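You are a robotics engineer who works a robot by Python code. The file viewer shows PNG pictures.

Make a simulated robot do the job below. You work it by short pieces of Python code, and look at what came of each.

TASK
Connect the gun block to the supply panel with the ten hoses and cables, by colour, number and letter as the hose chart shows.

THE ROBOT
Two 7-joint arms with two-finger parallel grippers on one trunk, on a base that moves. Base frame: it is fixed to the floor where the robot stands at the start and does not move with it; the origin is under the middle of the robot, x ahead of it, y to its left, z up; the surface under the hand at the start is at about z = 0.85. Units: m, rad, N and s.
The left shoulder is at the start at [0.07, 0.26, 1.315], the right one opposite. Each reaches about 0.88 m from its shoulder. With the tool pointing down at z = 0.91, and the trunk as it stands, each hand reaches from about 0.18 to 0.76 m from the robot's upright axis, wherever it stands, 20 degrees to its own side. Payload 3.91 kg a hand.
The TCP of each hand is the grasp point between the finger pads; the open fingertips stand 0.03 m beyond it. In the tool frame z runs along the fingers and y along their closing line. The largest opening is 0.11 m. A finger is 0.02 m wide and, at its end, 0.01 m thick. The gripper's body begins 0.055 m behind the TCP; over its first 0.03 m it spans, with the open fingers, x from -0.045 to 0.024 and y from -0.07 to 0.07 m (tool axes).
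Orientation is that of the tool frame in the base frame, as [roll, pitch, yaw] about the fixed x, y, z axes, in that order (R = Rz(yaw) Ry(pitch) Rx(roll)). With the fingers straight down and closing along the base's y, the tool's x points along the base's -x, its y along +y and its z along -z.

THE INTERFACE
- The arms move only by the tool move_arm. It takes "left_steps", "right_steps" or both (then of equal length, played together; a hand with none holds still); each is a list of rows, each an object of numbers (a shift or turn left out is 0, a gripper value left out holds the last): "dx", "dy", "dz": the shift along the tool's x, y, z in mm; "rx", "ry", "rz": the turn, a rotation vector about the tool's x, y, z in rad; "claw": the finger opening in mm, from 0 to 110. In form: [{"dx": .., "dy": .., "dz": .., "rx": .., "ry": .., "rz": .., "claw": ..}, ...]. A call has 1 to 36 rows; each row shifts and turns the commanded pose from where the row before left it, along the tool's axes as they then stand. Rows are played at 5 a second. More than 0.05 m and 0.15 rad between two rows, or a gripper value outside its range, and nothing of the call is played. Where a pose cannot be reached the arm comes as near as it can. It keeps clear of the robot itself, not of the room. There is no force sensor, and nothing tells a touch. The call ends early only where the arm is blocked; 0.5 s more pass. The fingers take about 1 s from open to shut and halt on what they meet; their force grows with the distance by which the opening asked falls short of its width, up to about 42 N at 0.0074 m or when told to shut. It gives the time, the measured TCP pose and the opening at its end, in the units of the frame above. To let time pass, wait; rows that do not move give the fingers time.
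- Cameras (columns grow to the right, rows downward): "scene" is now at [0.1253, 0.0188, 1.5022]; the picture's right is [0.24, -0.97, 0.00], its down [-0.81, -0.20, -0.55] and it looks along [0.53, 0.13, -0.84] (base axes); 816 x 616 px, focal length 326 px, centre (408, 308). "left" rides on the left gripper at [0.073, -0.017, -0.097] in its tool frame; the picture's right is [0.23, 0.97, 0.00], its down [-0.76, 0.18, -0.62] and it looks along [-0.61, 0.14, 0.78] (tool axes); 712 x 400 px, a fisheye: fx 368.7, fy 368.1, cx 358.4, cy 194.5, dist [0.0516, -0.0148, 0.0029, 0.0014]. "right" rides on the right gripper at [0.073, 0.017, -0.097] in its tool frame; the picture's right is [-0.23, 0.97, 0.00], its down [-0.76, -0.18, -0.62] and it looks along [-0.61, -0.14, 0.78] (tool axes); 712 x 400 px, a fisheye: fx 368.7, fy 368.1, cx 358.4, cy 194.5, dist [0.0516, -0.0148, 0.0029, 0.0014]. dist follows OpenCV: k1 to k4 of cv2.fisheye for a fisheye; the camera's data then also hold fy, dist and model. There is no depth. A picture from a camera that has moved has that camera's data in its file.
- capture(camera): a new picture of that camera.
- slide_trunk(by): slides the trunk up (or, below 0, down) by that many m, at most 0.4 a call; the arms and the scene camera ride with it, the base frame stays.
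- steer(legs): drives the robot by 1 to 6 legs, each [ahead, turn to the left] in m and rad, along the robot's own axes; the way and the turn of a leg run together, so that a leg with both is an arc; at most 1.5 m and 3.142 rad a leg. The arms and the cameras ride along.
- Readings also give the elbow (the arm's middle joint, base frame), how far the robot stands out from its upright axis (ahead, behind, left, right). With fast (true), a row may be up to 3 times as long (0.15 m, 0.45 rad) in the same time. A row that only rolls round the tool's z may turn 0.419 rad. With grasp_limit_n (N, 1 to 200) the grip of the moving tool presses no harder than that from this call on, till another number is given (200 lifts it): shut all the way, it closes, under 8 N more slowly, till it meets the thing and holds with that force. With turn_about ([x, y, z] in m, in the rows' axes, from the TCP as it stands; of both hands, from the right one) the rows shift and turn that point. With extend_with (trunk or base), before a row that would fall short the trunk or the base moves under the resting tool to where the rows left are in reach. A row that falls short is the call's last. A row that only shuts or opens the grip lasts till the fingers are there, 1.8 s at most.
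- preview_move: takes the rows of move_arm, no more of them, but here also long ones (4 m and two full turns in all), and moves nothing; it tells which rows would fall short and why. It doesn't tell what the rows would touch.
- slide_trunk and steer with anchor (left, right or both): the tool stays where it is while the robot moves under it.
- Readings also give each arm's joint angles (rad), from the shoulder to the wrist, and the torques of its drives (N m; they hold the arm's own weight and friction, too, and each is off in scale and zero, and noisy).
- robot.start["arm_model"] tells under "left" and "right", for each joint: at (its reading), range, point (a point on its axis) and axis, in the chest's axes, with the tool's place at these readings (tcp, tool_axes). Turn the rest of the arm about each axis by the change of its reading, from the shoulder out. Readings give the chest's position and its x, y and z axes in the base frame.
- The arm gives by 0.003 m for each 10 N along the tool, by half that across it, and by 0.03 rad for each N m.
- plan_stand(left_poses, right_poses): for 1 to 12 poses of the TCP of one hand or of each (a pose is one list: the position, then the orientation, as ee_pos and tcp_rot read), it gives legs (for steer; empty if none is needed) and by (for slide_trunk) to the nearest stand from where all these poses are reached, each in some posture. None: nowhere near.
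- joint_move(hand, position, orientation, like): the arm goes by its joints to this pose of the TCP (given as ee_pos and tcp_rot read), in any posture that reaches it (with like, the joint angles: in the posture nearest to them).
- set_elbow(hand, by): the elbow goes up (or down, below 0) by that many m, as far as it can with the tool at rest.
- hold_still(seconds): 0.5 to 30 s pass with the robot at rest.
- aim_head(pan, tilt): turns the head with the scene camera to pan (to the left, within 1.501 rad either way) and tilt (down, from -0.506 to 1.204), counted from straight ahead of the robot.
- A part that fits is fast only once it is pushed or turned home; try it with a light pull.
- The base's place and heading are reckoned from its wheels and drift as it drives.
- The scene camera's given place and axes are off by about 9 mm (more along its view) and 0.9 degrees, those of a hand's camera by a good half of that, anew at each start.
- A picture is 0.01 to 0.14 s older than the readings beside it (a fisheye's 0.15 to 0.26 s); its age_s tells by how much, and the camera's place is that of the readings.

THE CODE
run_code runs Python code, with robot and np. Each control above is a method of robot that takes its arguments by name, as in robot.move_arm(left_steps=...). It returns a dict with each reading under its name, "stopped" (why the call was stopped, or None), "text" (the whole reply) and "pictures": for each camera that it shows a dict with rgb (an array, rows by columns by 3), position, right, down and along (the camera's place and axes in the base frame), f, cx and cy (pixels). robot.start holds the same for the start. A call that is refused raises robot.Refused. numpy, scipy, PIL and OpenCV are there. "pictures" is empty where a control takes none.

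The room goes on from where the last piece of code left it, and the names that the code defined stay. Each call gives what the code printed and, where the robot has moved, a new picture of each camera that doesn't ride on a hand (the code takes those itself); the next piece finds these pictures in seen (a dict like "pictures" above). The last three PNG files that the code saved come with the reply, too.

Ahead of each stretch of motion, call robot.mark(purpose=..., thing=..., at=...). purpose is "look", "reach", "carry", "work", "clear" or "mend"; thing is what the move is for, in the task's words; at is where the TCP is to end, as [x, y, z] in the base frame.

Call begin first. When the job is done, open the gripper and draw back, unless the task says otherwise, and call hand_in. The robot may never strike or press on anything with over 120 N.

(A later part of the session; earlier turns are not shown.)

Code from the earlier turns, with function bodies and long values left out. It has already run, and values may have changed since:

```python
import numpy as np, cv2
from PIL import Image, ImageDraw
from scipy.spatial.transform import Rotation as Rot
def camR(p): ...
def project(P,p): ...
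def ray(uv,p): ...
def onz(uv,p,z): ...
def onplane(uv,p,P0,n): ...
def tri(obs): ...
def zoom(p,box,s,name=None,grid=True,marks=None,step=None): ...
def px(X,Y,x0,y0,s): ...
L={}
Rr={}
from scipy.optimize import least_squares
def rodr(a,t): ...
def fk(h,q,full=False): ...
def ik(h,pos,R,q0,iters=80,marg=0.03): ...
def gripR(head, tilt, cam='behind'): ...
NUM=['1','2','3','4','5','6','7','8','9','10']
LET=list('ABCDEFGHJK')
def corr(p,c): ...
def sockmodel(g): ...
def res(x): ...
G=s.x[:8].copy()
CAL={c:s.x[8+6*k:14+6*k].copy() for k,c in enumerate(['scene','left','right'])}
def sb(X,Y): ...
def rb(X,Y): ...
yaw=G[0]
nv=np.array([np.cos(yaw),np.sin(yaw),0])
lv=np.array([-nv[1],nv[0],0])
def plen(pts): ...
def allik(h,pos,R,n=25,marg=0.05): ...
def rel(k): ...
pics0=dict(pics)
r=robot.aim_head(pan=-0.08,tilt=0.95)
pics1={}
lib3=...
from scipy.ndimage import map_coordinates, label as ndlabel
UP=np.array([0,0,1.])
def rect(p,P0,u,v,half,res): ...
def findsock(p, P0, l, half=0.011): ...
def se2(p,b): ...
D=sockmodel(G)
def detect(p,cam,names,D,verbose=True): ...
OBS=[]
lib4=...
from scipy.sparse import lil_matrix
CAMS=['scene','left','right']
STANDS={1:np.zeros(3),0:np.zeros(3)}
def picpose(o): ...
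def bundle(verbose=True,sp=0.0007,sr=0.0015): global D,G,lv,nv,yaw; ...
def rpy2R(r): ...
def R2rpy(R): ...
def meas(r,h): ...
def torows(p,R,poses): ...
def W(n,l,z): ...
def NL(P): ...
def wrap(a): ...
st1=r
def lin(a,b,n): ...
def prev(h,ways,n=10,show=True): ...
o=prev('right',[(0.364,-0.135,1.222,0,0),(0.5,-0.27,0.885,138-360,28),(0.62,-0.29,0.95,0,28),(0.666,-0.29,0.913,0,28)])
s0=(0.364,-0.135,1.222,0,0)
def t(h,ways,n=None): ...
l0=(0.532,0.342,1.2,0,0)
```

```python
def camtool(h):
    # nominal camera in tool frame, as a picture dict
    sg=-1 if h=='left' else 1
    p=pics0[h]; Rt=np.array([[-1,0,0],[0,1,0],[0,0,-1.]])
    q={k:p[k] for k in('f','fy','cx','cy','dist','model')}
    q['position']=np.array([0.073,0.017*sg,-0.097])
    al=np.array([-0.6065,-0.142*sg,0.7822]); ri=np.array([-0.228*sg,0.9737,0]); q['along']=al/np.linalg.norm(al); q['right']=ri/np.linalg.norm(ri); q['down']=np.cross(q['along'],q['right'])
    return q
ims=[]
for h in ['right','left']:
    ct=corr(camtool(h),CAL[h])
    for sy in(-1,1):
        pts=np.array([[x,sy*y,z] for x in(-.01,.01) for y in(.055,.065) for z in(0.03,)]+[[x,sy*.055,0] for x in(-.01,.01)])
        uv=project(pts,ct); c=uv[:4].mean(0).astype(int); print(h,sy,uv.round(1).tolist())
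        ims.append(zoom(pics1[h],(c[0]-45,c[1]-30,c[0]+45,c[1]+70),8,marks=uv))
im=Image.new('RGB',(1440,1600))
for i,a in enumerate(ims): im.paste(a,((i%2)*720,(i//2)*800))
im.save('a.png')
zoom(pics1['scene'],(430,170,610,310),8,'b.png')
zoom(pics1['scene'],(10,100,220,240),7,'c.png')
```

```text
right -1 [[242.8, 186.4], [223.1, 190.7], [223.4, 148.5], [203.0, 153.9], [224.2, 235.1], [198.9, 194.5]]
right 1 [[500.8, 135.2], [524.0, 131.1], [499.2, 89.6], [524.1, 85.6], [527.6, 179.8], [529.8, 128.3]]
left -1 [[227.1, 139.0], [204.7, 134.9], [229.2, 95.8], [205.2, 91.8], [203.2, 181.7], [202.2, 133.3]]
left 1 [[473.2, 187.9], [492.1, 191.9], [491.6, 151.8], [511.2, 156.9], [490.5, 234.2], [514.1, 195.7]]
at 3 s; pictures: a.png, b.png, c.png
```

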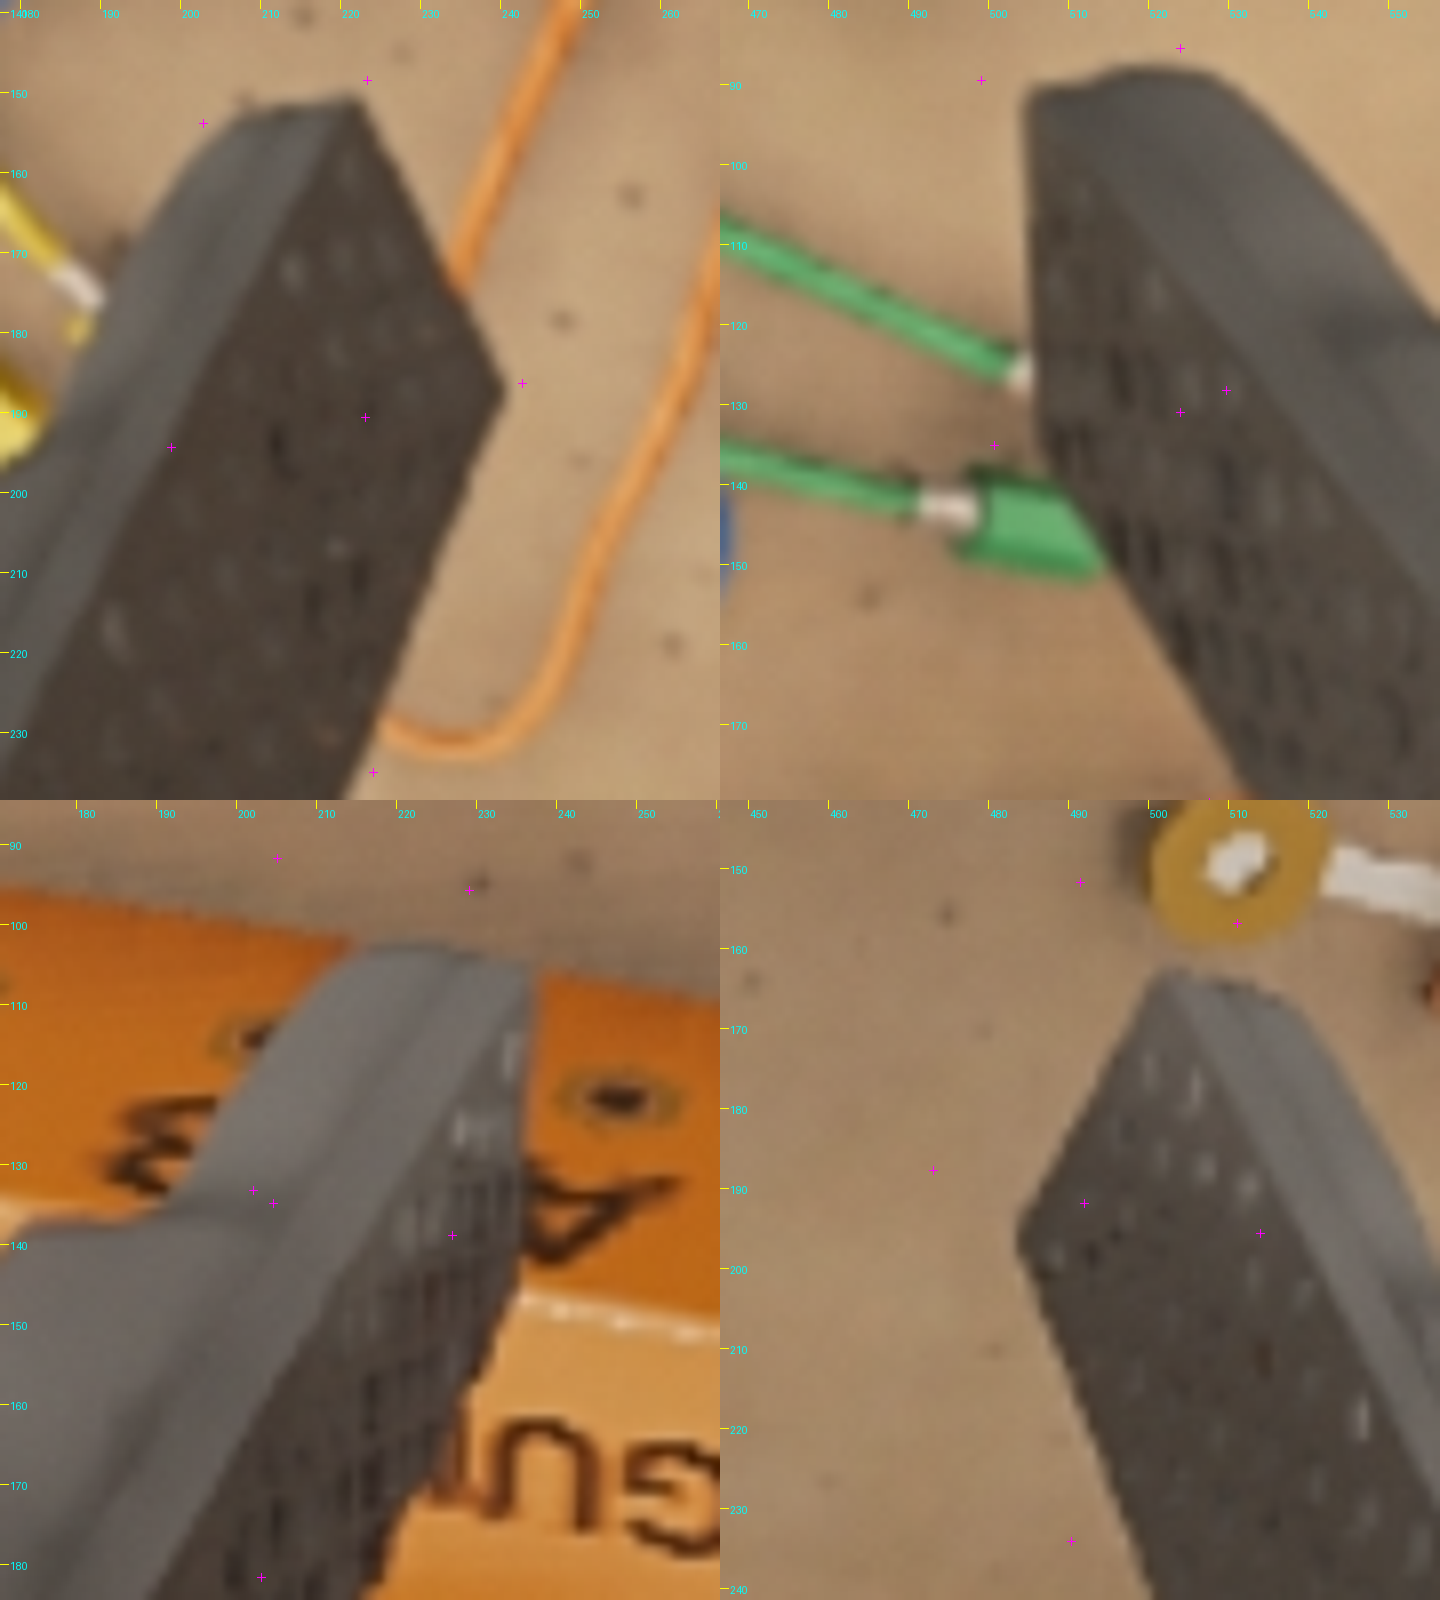

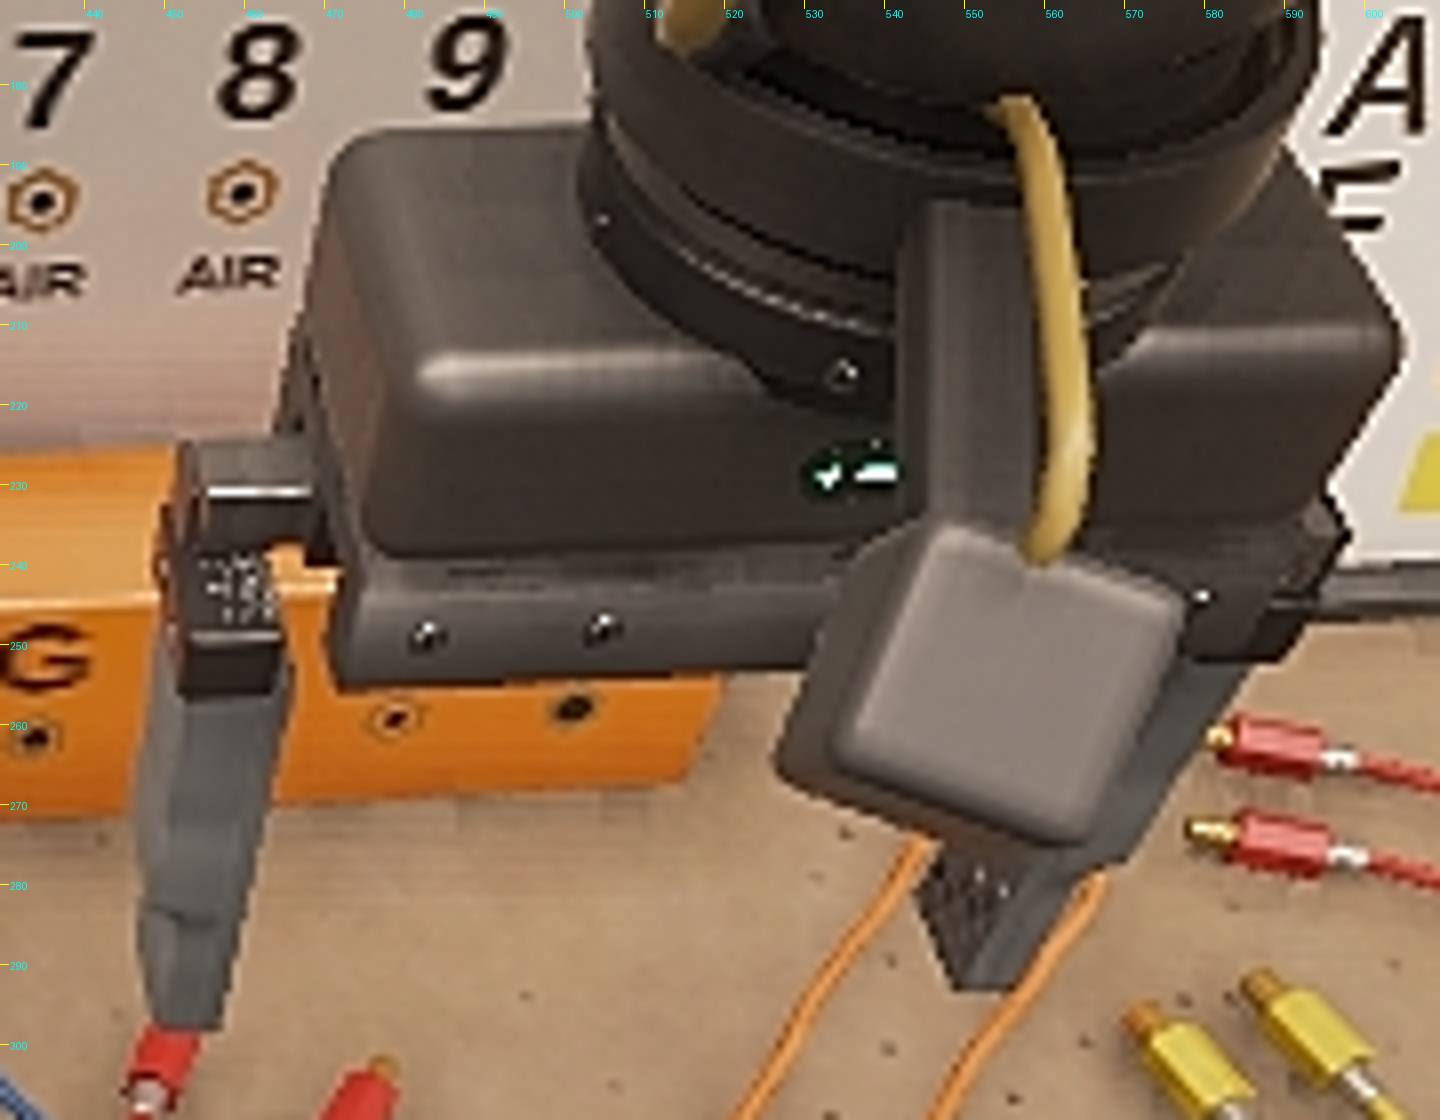

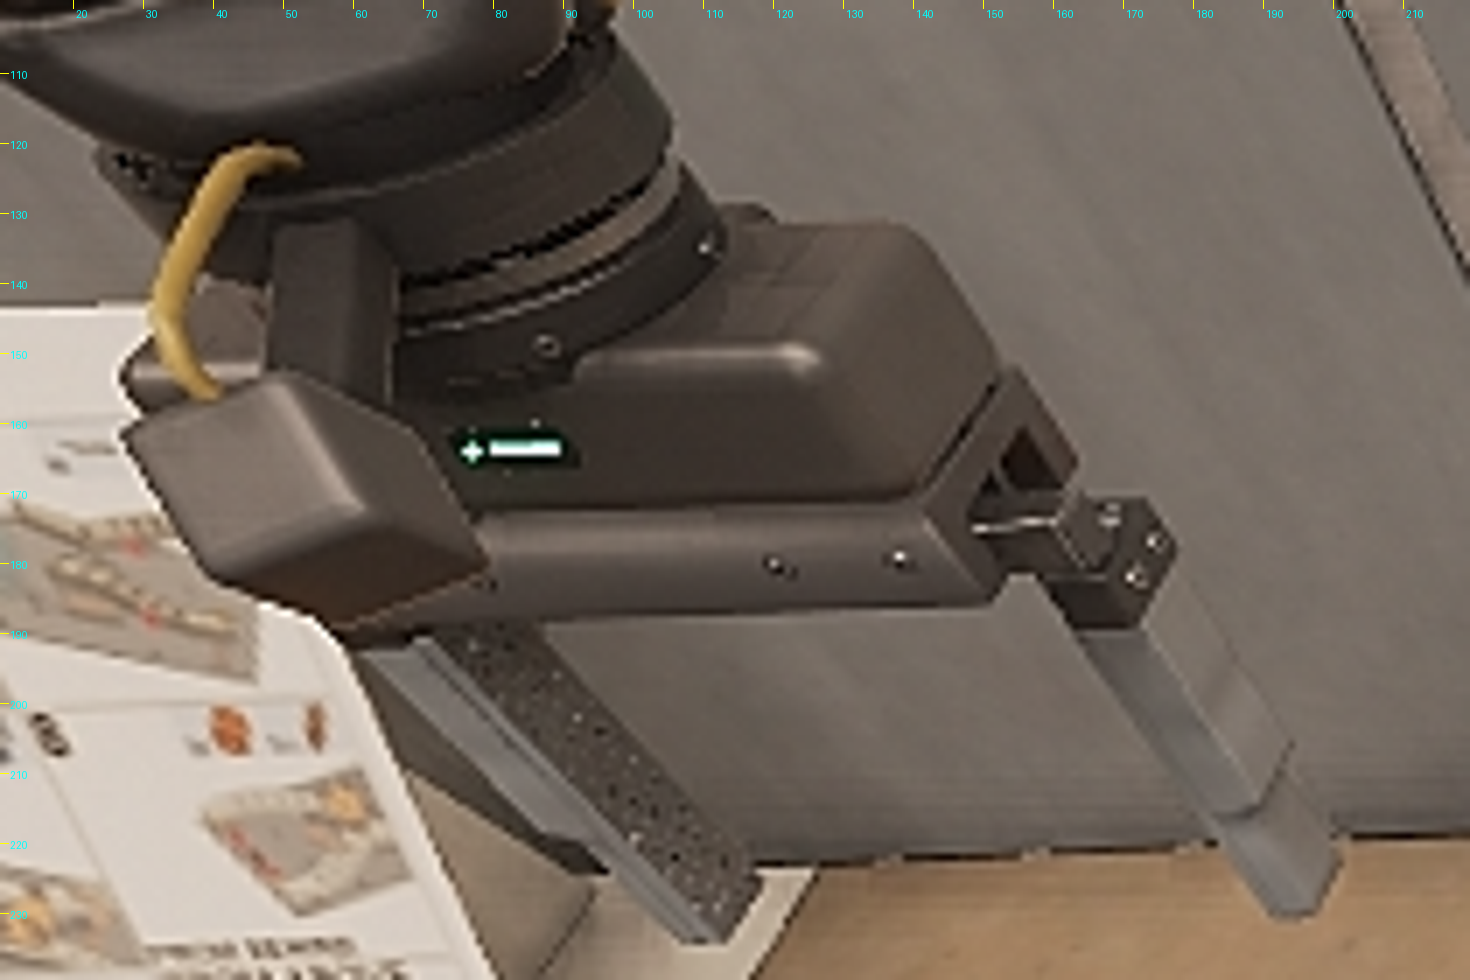

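```python
FING={'right':[([.0097,-.055,.03],(222.5,150.6)),([-.0097,-.055,.03],(241.0,187.5)),([.0097,.055,.03],(504.3,91.0)),([-.0097,.055,.03],(505.8,134.8))],
'left':[([.0097,-.055,.03],(238.1,106.4)),([-.0097,-.055,.03],(235.4,147.6)),([.0097,.055,.03],(501.3,162.5)),([-.0097,.055,.03],(483.4,196.5))]}
CT={h:camtool(h) for h in('left','right')}
lib4=lib4.replace("out.append((np.r_[cc[:3]/sg[0],cc[3:]/sg[1]],range(8+6*k,14+6*k)))",
"e=(project([a for a,b in FING[c]],corr(CT[c],cc))-np.array([b for a,b in FING[c]])).ravel()/1.0 if c in FING else []\n            out.append((np.r_[cc[:3]/sg[0],cc[3:]/sg[1],e],range(8+6*k,14+6*k)))")
_st=dict(STANDS); exec(lib4); STANDS.update(_st)
bundle()
for h in FING: print((project([a for a,b in FING[h]],corr(CT[h],CAL[h]))-np.array([b for a,b in FING[h]])).round(1).tolist())
def topview(p,n0,n1,l0,l1,z,res=0.0005,name=None,grid=0.02,marks=None):
    ns=np.arange(n1,n0,-res); ls=np.arange(l1,l0,-res); Lg,Ng=np.meshgrid(ls,ns)
    P=Ng[...,None]*nv+Lg[...,None]*lv+z*UP; uv=project(P.reshape(-1,3),p).astype(np.float32).reshape(Ng.shape+(2,))
    im=Image.fromarray(cv2.remap(p['rgb'],uv[...,0],uv[...,1],cv2.INTER_CUBIC)); d=ImageDraw.Draw(im)
    if grid:
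        for n in np.arange(np.ceil(n0/grid)*grid,n1,grid):
            y=(n1-n)/res; d.line([(0,y),(8,y)],fill=(255,255,0)); d.text((10,y-5),'%d'%round(n*1000),fill=(0,255,255))
        for l in np.arange(np.ceil(l0/grid)*grid,l1,grid):
            x=(l1-l)/res; d.line([(x,0),(x,8)],fill=(255,255,0)); d.text((x-10,10),'%d'%round(l*1000),fill=(0,255,255))
    for m in (marks or []):
        x=(l1-m[1])/res; y=(n1-m[0])/res; d.line([(x-4,y),(x+4,y)],fill=(255,0,255)); d.line([(x,y-4),(x,y+4)],fill=(255,0,255))
    if name: im.save(name)
    return im
topview(picpose(OBS[3]),0.28,0.8,-0.8,0.42,0.86,0.00065,'a.png',0.05)
a=topview(picpose(OBS[2]),0.42,0.56,-0.36,-0.22,0.86,0.0002); b=topview(picpose(OBS[5]),0.42,0.56,-0.36,-0.22,0.86,0.0002)
im=Image.new('RGB',(a.width*2,a.height)); im.paste(a,(0,0)); im.paste(b,(a.width,0)); im.save('b.png')
```

```text
G [ 409.3  687.7  229.4  892.    57.7   70.     0.  1039.3] 
 sd [2.2 1.5 1.5 1.5 0.2 0.5 0.1 1.2]
scene [ -5.8   2.5   1.3 -12.8   2.6  -9.1] sd [2.  2.8 1.1 4.  2.4 2.1]
left [-4.8 -3.9 -2.1  0.4 -2.2 -6. ] sd [0.3 0.5 0.6 3.3 1.7 1.8]
right [-1.2 -0.   7.7  1.1 -3.2  4. ] sd [0.4 0.4 0.5 2.6 2.3 1.6]
stands {0: array([ 0.4, -0.4,  1.1])}
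scene 20 rms px 0.04 d [-0.   0.  -0.1 -0.2  0.1  0.2]
left 15 rms px 0.1 d [-0.1  0.   0.2 -0.1  0.5  0.3]
right 6 rms px 0.05 d [ 0.  -0.1 -0.  -0.1  0.1 -0.5]
scene 17 rms px 0.05 d [-0.   0.   0.1 -0.1 -0.  -0.4]
left 9 rms px 0.06 d [ 0.   0.2 -0.2 -0.1 -0.5 -0.8]
right 7 rms px 0.05 d [-0.1 -0.1  0.1  0.4 -0.3  0.6]
[[-0.1, -0.4], [0.6, 0.2], [-0.1, -0.5], [-0.4, 0.9]]
[[-0.1, -0.6], [0.2, 0.2], [0.2, -0.2], [-0.5, 0.2]]
at 3 s; pictures: a.png, b.png
```

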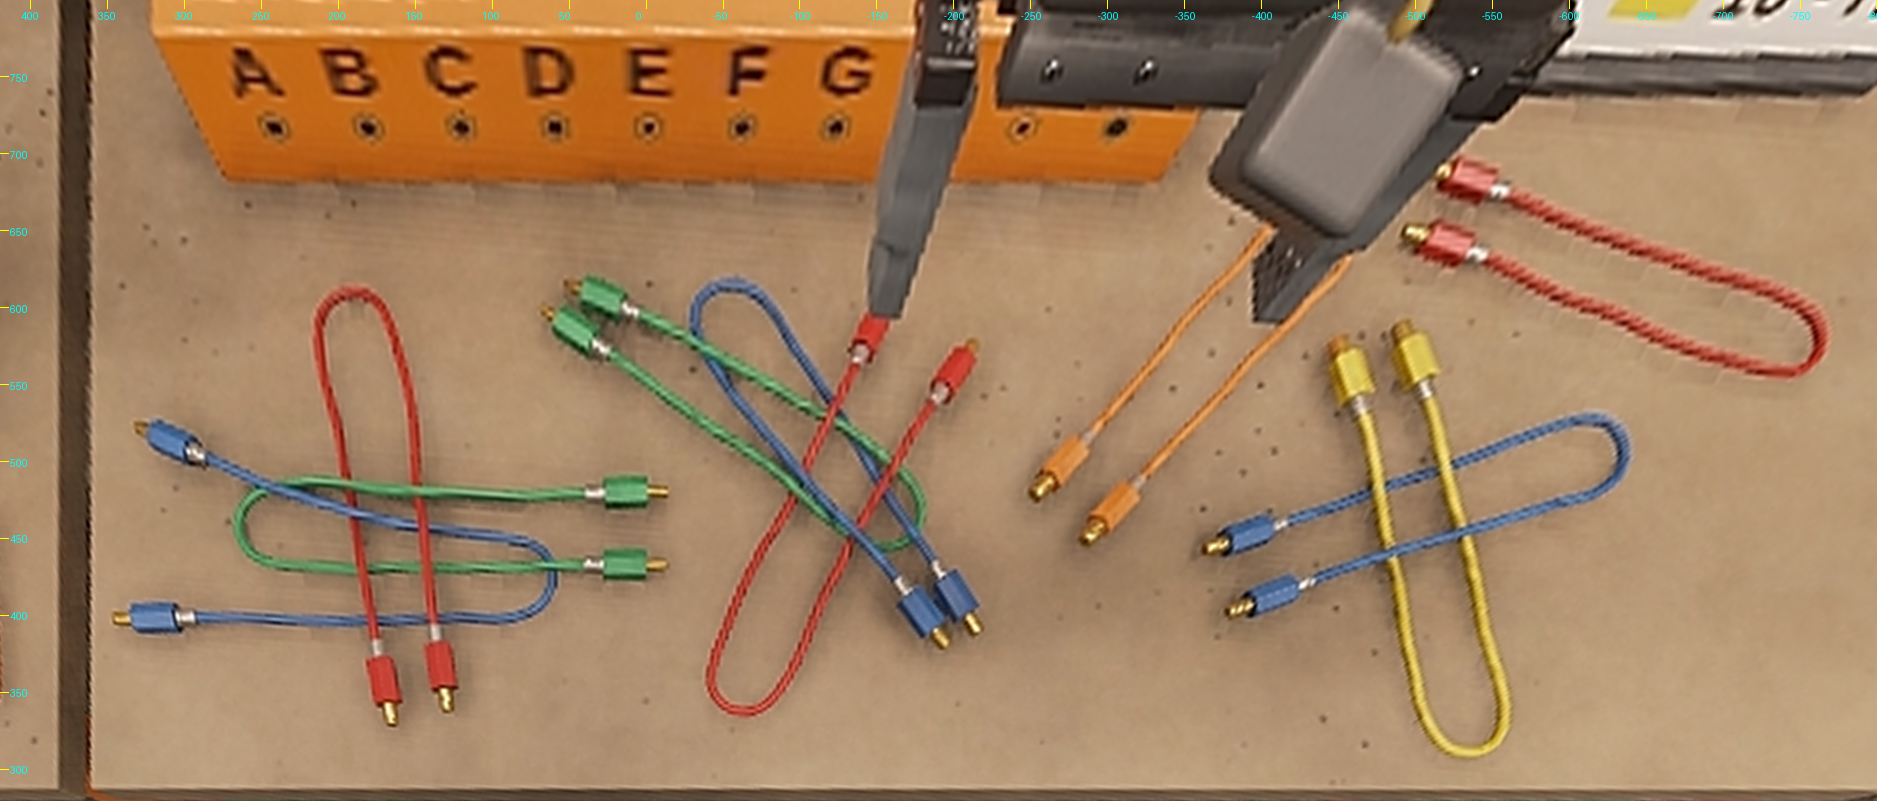

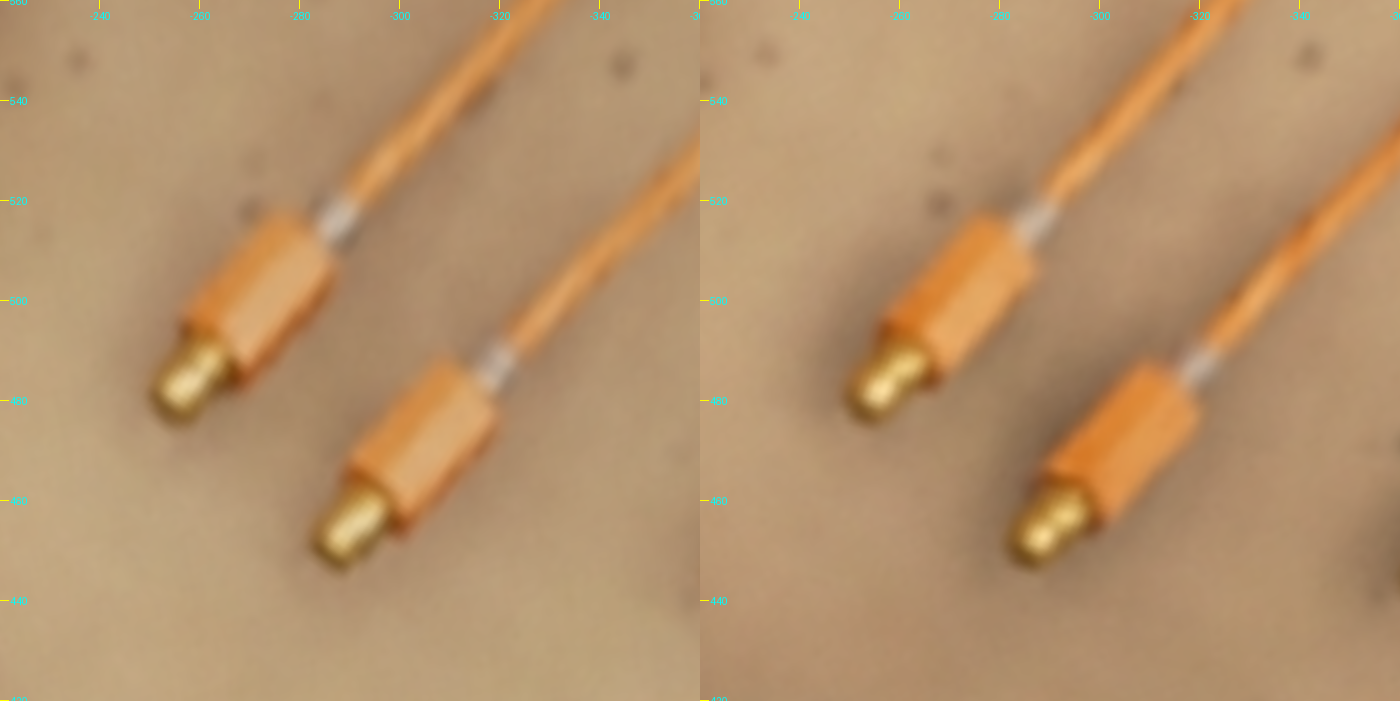

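```python
lib5 = r'''
from scipy.interpolate import BSpline
TILT=28.
def pose(s): return W(*s[:3]),gripR(yaw+np.radians(s[3]),np.radians(s[4]))
HEAD={'left':0.,'right':0.}
ST={}
def upd(r):
    for k,v in r.items():
        if k not in('pictures','text'): ST[k]=v
    return r
def state(h):
    p,R=meas(ST,h); y=R[:,1]; hd=np.degrees(np.arctan2(-y[0],y[1])-yaw)
    hd=HEAD[h]+(hd-HEAD[h]+180)%360-180
    a=np.array([np.cos(yaw+np.radians(hd)),np.sin(yaw+np.radians(hd)),0])
    return np.r_[NL(p),hd,np.degrees(np.arctan2(R[:,2]@a,-R[2,2]))]
def curve(ctrl,N=600):
    c=np.array(ctrl,float); k=min(2,len(c)-1); n=len(c)
    t=np.r_[[0]*k,np.linspace(0,1,n-k+1),[1]*k]
    return BSpline(t,c,k)(np.linspace(0,1,N))
def timed(C,vmax=0.045,wmax=0.14,acc=3.,v0=0.,v1=0.):
    # dense states -> one state a row, easing in and out
    dp=np.linalg.norm(np.diff(C[:,:3],axis=0),axis=1); dr=np.radians(np.linalg.norm(np.diff(C[:,3:5],axis=0),axis=1))
    ds=np.maximum(np.maximum(dp/vmax,dr/wmax),1e-9); s=np.r_[0,np.cumsum(ds)]; sm=(s[1:]+s[:-1])/2
    v=np.minimum(1,np.minimum(np.sqrt(v0**2+2*sm/acc),np.sqrt(v1**2+2*(s[-1]-sm)/acc)))
    t=np.r_[0,np.cumsum(ds/v)]; n=int(np.ceil(t[-1]))
    tt=np.linspace(0,t[-1],n+1)[1:]
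    return np.stack([np.interp(tt,t,C[:,i]) for i in range(C.shape[1])],1)
def mkrows(h,states,claw=None):
    p,R=meas(ST,h); s0=state(h); p0,R0=pose(s0); E=Rot.from_matrix(R0.T@R).as_rotvec(); n=len(states); poses=[]
    for i,s in enumerate(states):
        P,Q=pose(s); Q=Q@Rot.from_rotvec(E*max(0,1-(i+1)/min(n,8))).as_matrix()
        c=None if claw is None else (claw[i] if hasattr(claw,'__len__') else claw)
        poses.append((P,Q,c))
    return torows(p,R,poses)
def needfast(rows): return any(np.linalg.norm([r.get(k,0) for k in('dx','dy','dz')])>49.9 or np.linalg.norm([r.get(k,0) for k in('rx','ry','rz')])>0.1499 for r in rows)
def play(h,states,claw=None,dry=False,**kw):
    rows=mkrows(h,states,claw); assert len(rows)<=36,len(rows)
    o=robot.preview_move(**{h+'_steps':rows})
    ok='every row is in reach' in o['text']
    if not ok or dry:
        print(len(rows),'rows;',o['text'][:600]); 
        if dry: return ok
        raise RuntimeError('not in reach')
    if needfast(rows): kw['fast']=True
    r=upd(robot.move_arm(**{h+'_steps':rows},**kw)); HEAD[h]=states[-1][3]
    s=state(h); print(h,len(rows),'rows t',r['clock'],'stopped',r['stopped'],'at',(s[:3]*1000).round(1),s[3:].round(1),'err',((s-states[-1])[:3]*1000).round(1),'grip',r[h+'_grip_width'],'q',np.round(r[h+'_joint angles'],2),'chest z',r['chest position'][2])
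    return r
def snap(c): return robot.capture(camera=c)['pictures'][c]
def cal(p,c): return corr(p,CAL[c])
def back(s,d):
    # state drawn back along the fingers by d
    s=np.array(s,float); h,t=np.radians(s[3:5]); s[:3]-=d*np.array([np.cos(h)*np.sin(t),np.sin(h)*np.sin(t),-np.cos(t)]); return s
TABLE=0.85
def graspstate(n,l,hd,tilt=None,ahead=0.013,clear=0.0015):
    tilt=TILT if tilt is None else tilt; t=np.radians(tilt); h=np.radians(hd)
    return np.array([n-ahead*np.cos(h),l-ahead*np.sin(h),TABLE+clear+0.03*np.cos(t)+0.01*np.sin(t),hd,tilt])
'''
open('lib5.py','w').write(lib5); exec(lib5)
upd(st1)
g=graspstate(0.500,-0.272,137.5-360); pre=back(g,0.055)
s0=state('right'); print(s0,g,pre)
mid=back(g,0.16); mid[3]=g[3]+15
Sx=timed(curve([s0,mid,pre]),wmax=0.145)
print(len(Sx))
robot.mark(purpose='reach',thing='orange cable, first plug',at=W(*g[:3]).tolist())
r=play('right',Sx,claw=list(np.clip(np.linspace(110,-20,len(Sx)),38,110)))
p=snap('right'); P1=p
zoom(p,(0,0,712,400),2,'a.png',grid=False)
```

```text
[ 0.363 -0.137  1.222 -0.554  0.115] [   0.51    -0.281    0.883 -222.5     28.   ] [   0.529   -0.298    0.931 -222.5     28.   ]
30
right 30 rows t 9.5 stopped None at [ 526.6 -298.1  931.9] [-222.7   28. ] err [-2.   0.2  0.7] grip 0.0378 q [ 1.51  0.54 -2.05  1.17 -1.18  0.62 -0.2 ] chest z 1.3152
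at 10 s; pictures: scene, a.png
```

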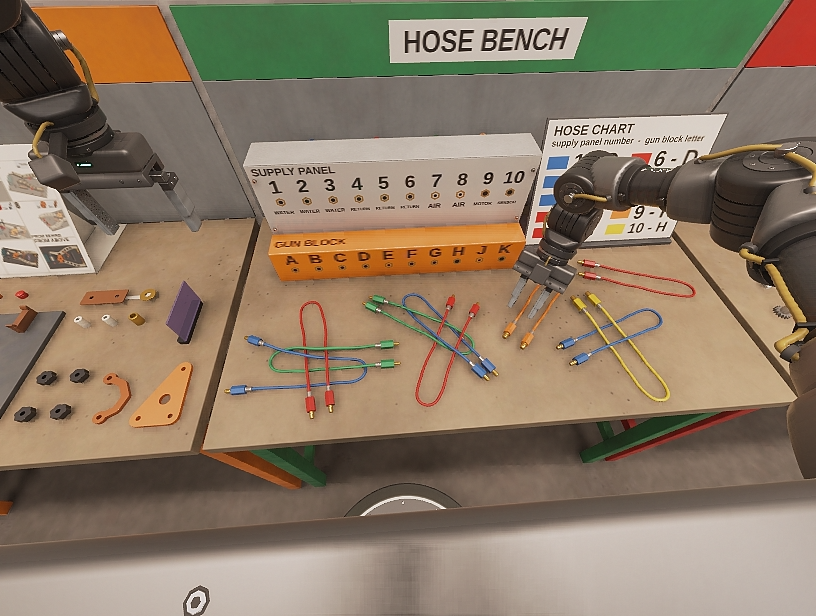

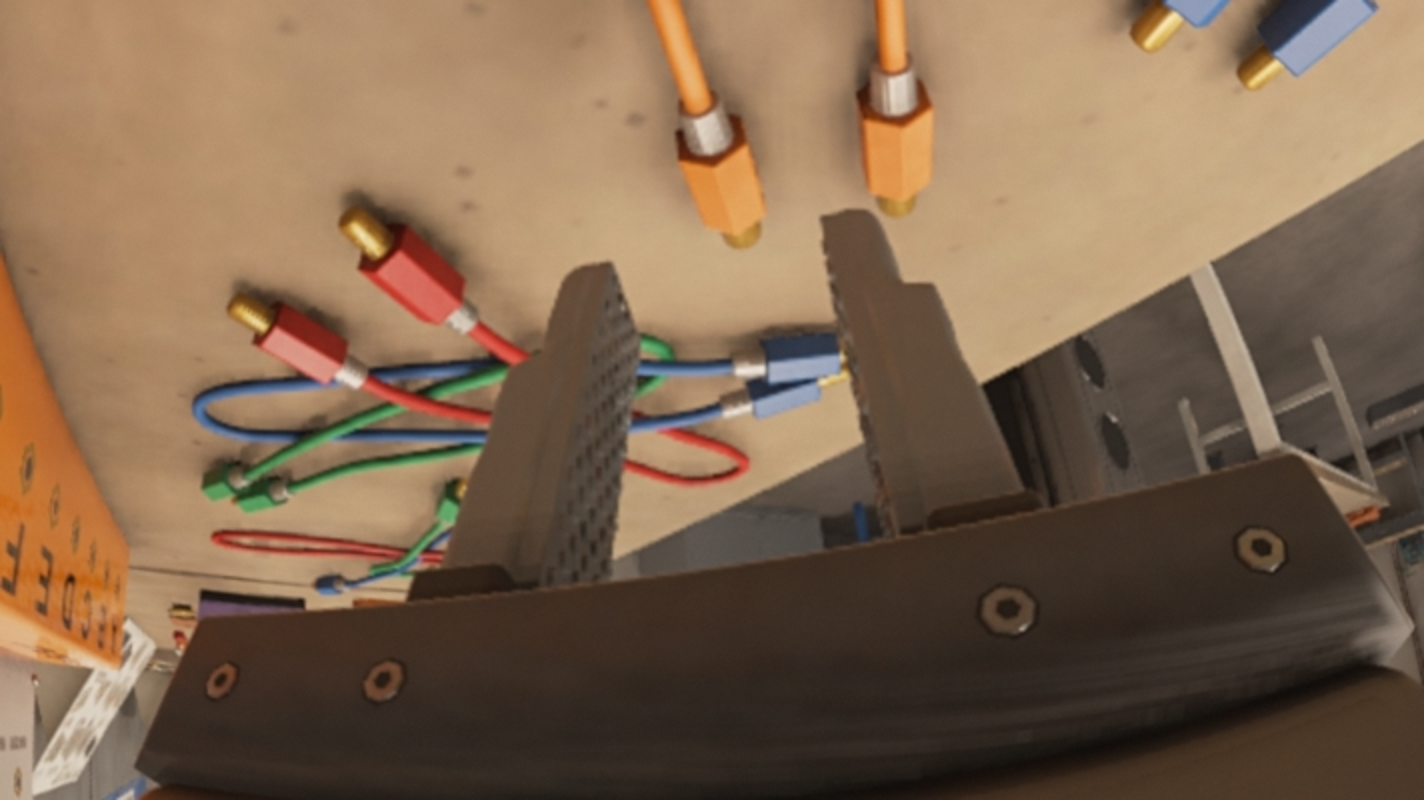

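```python
zoom(P1,(280,20,490,140),8,'a.png')
pc=cal(P1,'right')
a=topview(picpose(OBS[5]),0.46,0.60,-0.36,-0.20,0.85,0.00025); b=topview(pc,0.46,0.60,-0.36,-0.20,0.85,0.00025);c=topview(picpose(OBS[2]),0.46,0.60,-0.36,-0.20,0.85,0.00025)
im=Image.new('RGB',(a.width*3,a.height)); im.paste(a,(0,0)); im.paste(b,(a.width,0)); im.paste(c,(2*a.width,0)); im.save('b.png')
def camtcp(p,h):
    Rc=camR(p); Rt=Rc@camR(CT[h]).T; return np.asarray(p['position'])-Rt@CT[h]['position'],Rt
for p_,r_,h in [(P1,r,'right'),(pics1['right'],st1,'right'),(pics0['right'],robot.start,'right'),(pics1['left'],st1,'left'),(pics0['left'],robot.start,'left')]:
    a,b=camtcp(p_,h); c,d=meas(r_,h); print(h,(d.T@(a-c)*1000).round(2),(Rot.from_matrix(d.T@b).as_rotvec()*1000).round(1))
rr=robot.capture(camera='right'); print(rr.keys()); print(rr['pictures']['right']['position'],P1['position'])
zoom(P1,(100,80,260,220),8,'c.png')
```

```text
right [ 1.14 -0.91  0.38] [-0.1  1.5 -2.9]
right [-0.54  1.51 -1.56] [ 1.8  2.5 -1.3]
right [-1.3   0.66  0.91] [ 0.8 -1.1 -1.4]
left [-0.96  0.42  0.59] [-0.2  1.4  0.6]
left [ 0.1  -0.38 -1.3 ] [-2.  -1.  -0.4]
dict_keys(['stopped', 'text', 'taken', 'pictures'])
[ 0.701 -0.115  0.983] [ 0.701 -0.115  0.983]
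at 10 s; pictures: a.png, b.png, c.png
```

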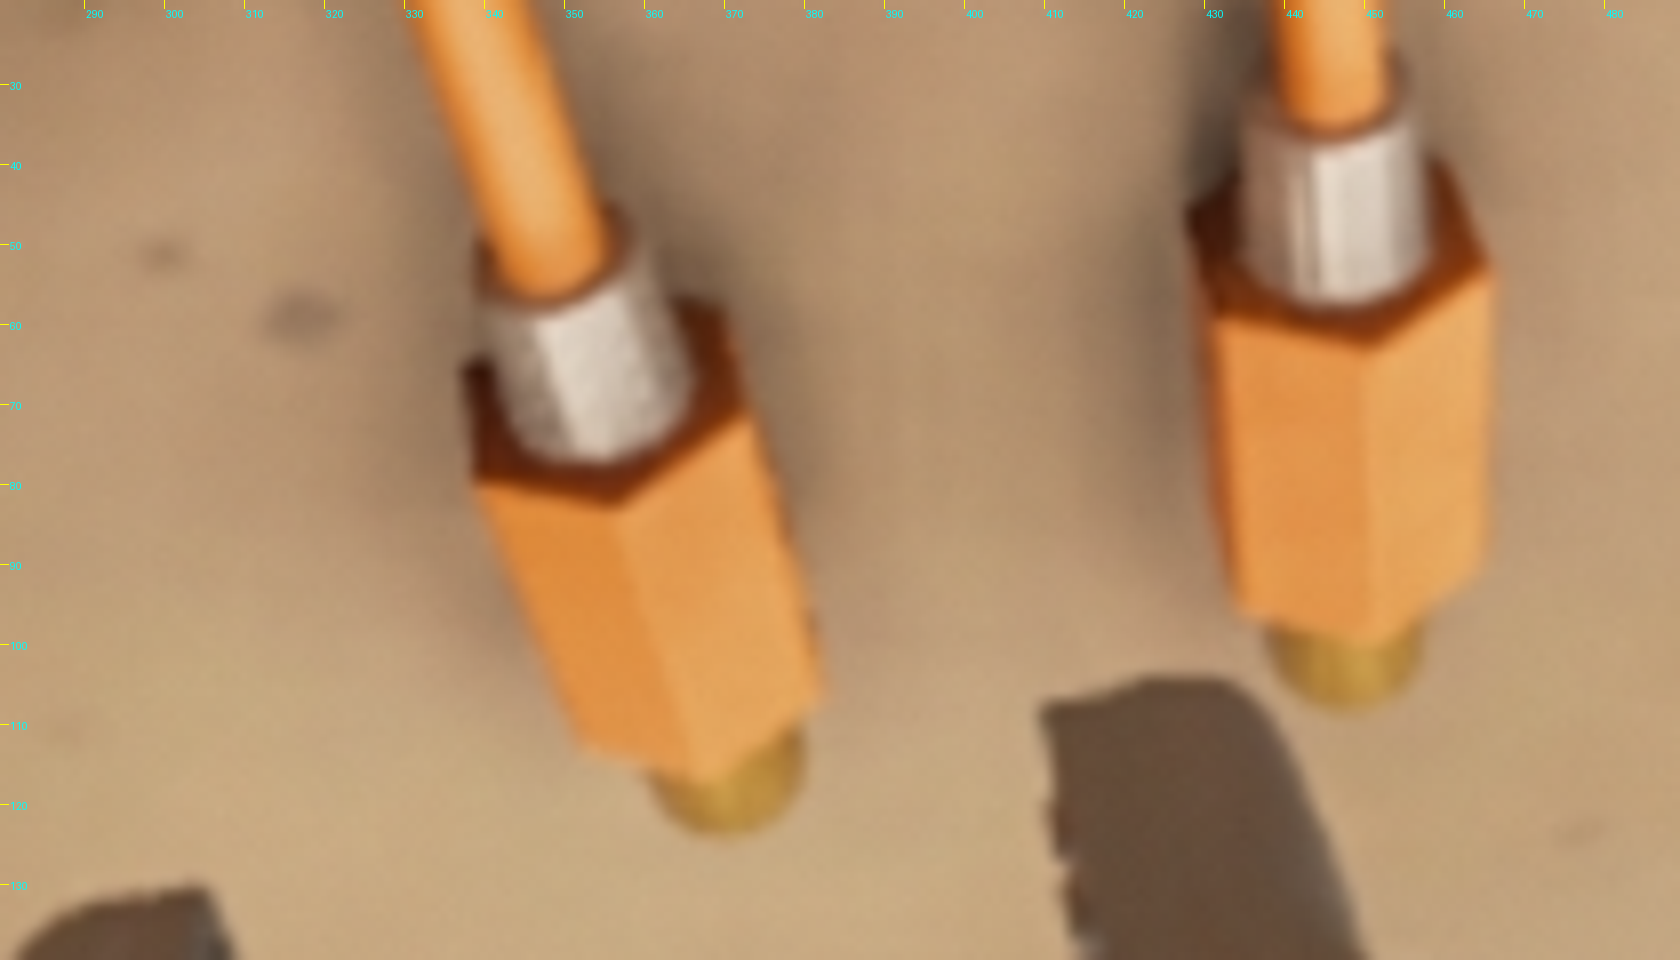

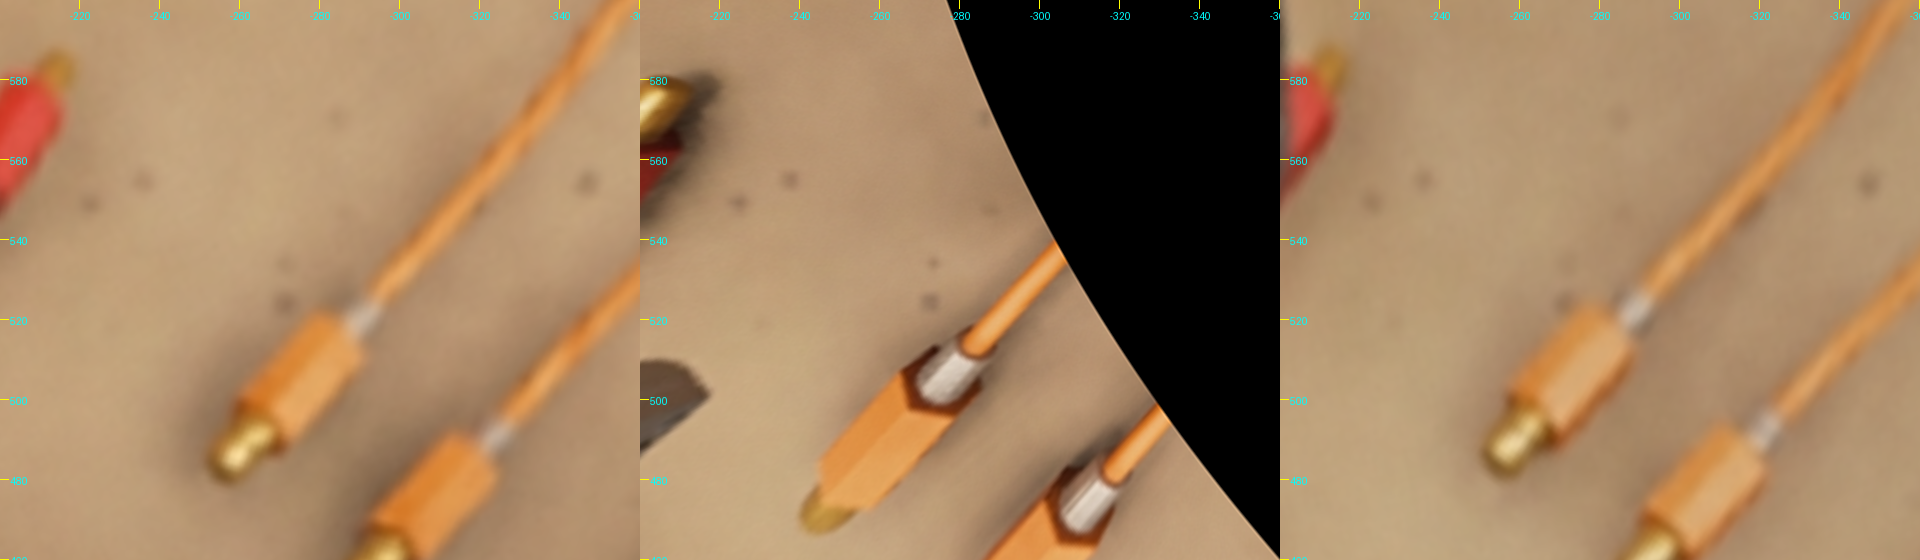

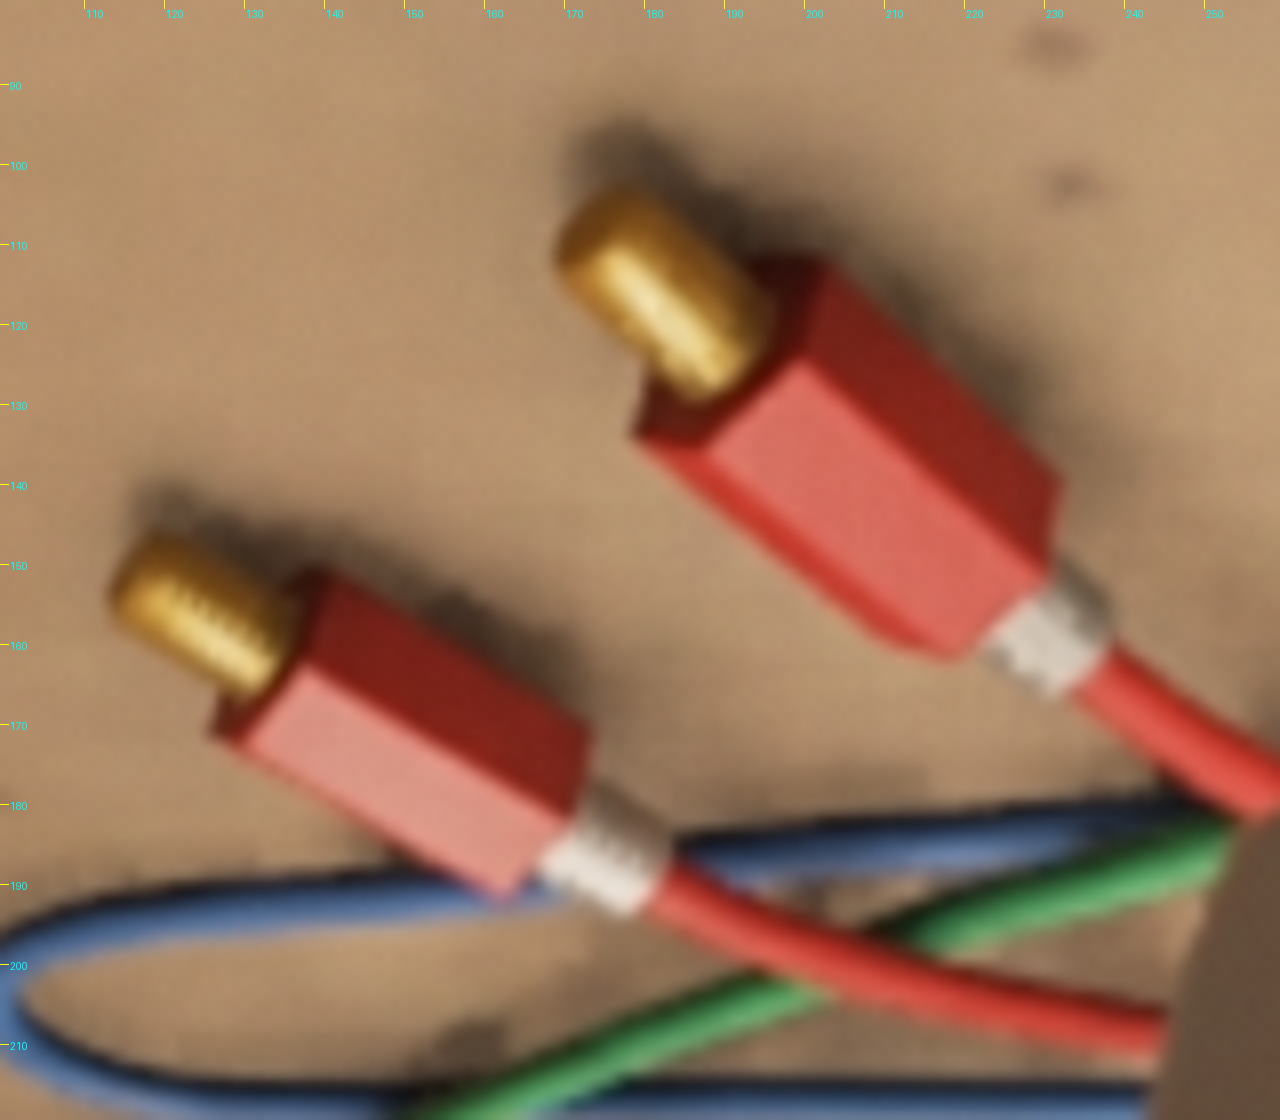

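```python
def plugR(hd,pit,roll): return Rot.from_euler('ZYX',[yaw+hd,-pit,roll]).as_matrix()
def hexv(R,L,k,end): a=np.pi/2+k*np.pi/3; return np.array([end*L/2,R*np.cos(a),R*np.sin(a)])
# k=0 top vertex, k=+1 toward -y (plug's right), image right is tool +y
oa={(0,-1):(617,510),(1,-1):(474,482),(2,-1):(460,368),(-1,-1):(753,412),(-2,-1):(724,308),(0,1):(705,785),(1,1):(582,745),(-1,1):(824,700)}
ob={(0,-1):(1372,350),(1,-1):(1213,315),(2,-1):(1184,208),(-1,-1):(1494,262),(-2,-1):(1443,160),(0,1):(1372,645),(1,1):(1240,610),(-1,1):(1484,565)}
p5=picpose(OBS[5]); p2=picpose(OBS[2])
def f(x):
    r=[]
    for j,O in enumerate([oa,ob]):
        s=x[2+6*j:8+6*j]; c=W(*s[:3]); Rp=plugR(*s[3:])
        for (k,e),uv in O.items(): r+=list(project(c+Rp@hexv(x[0],x[1],k,e),pc)[0]-px(*uv,280,20,8))
    for j,(n,l) in enumerate([(0.5000,-0.2725),(0.4705,-0.3045)]):
        s=x[2+6*j:8+6*j]; r+=list((project(W(*s[:3]),p5)[0]-project(W(n,l,0.86),p5)[0])/0.5)
    return r
s=least_squares(f,[.0095,.028,.5,-.272,.86,2.4,0,0,.47,-.304,.86,2.4,0,0]); print((s.x[:2]*1000),s.x[2:].reshape(2,6)*[1000,1000,1000,57.3,57.3,57.3],np.round(s.fun,1))
```

```text
[ 9.332 27.219] [[ 500.63  -273.127  858.417  137.522    0.633   -0.025]
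 [ 471.256 -305.245  858.069  137.864    1.08     0.44 ]] [ 0.2 -0.2 -0.1 -0.2  0.1 -0.1 -0.6  0.7  0.3 -0.3  0.5 -0.5 -0.4  0.7 -0.2 -0.2  0.1 -0.3  0.2  0.1 -0.5 -0.2 -0.5  0.6  0.5 -0.1  0.7 -0.2 -0.3  0.1 -0.3  0.1 -0.2 -0.1  0.1 -0. ]
at 10 s; pictures: none, as the robot has not moved
```

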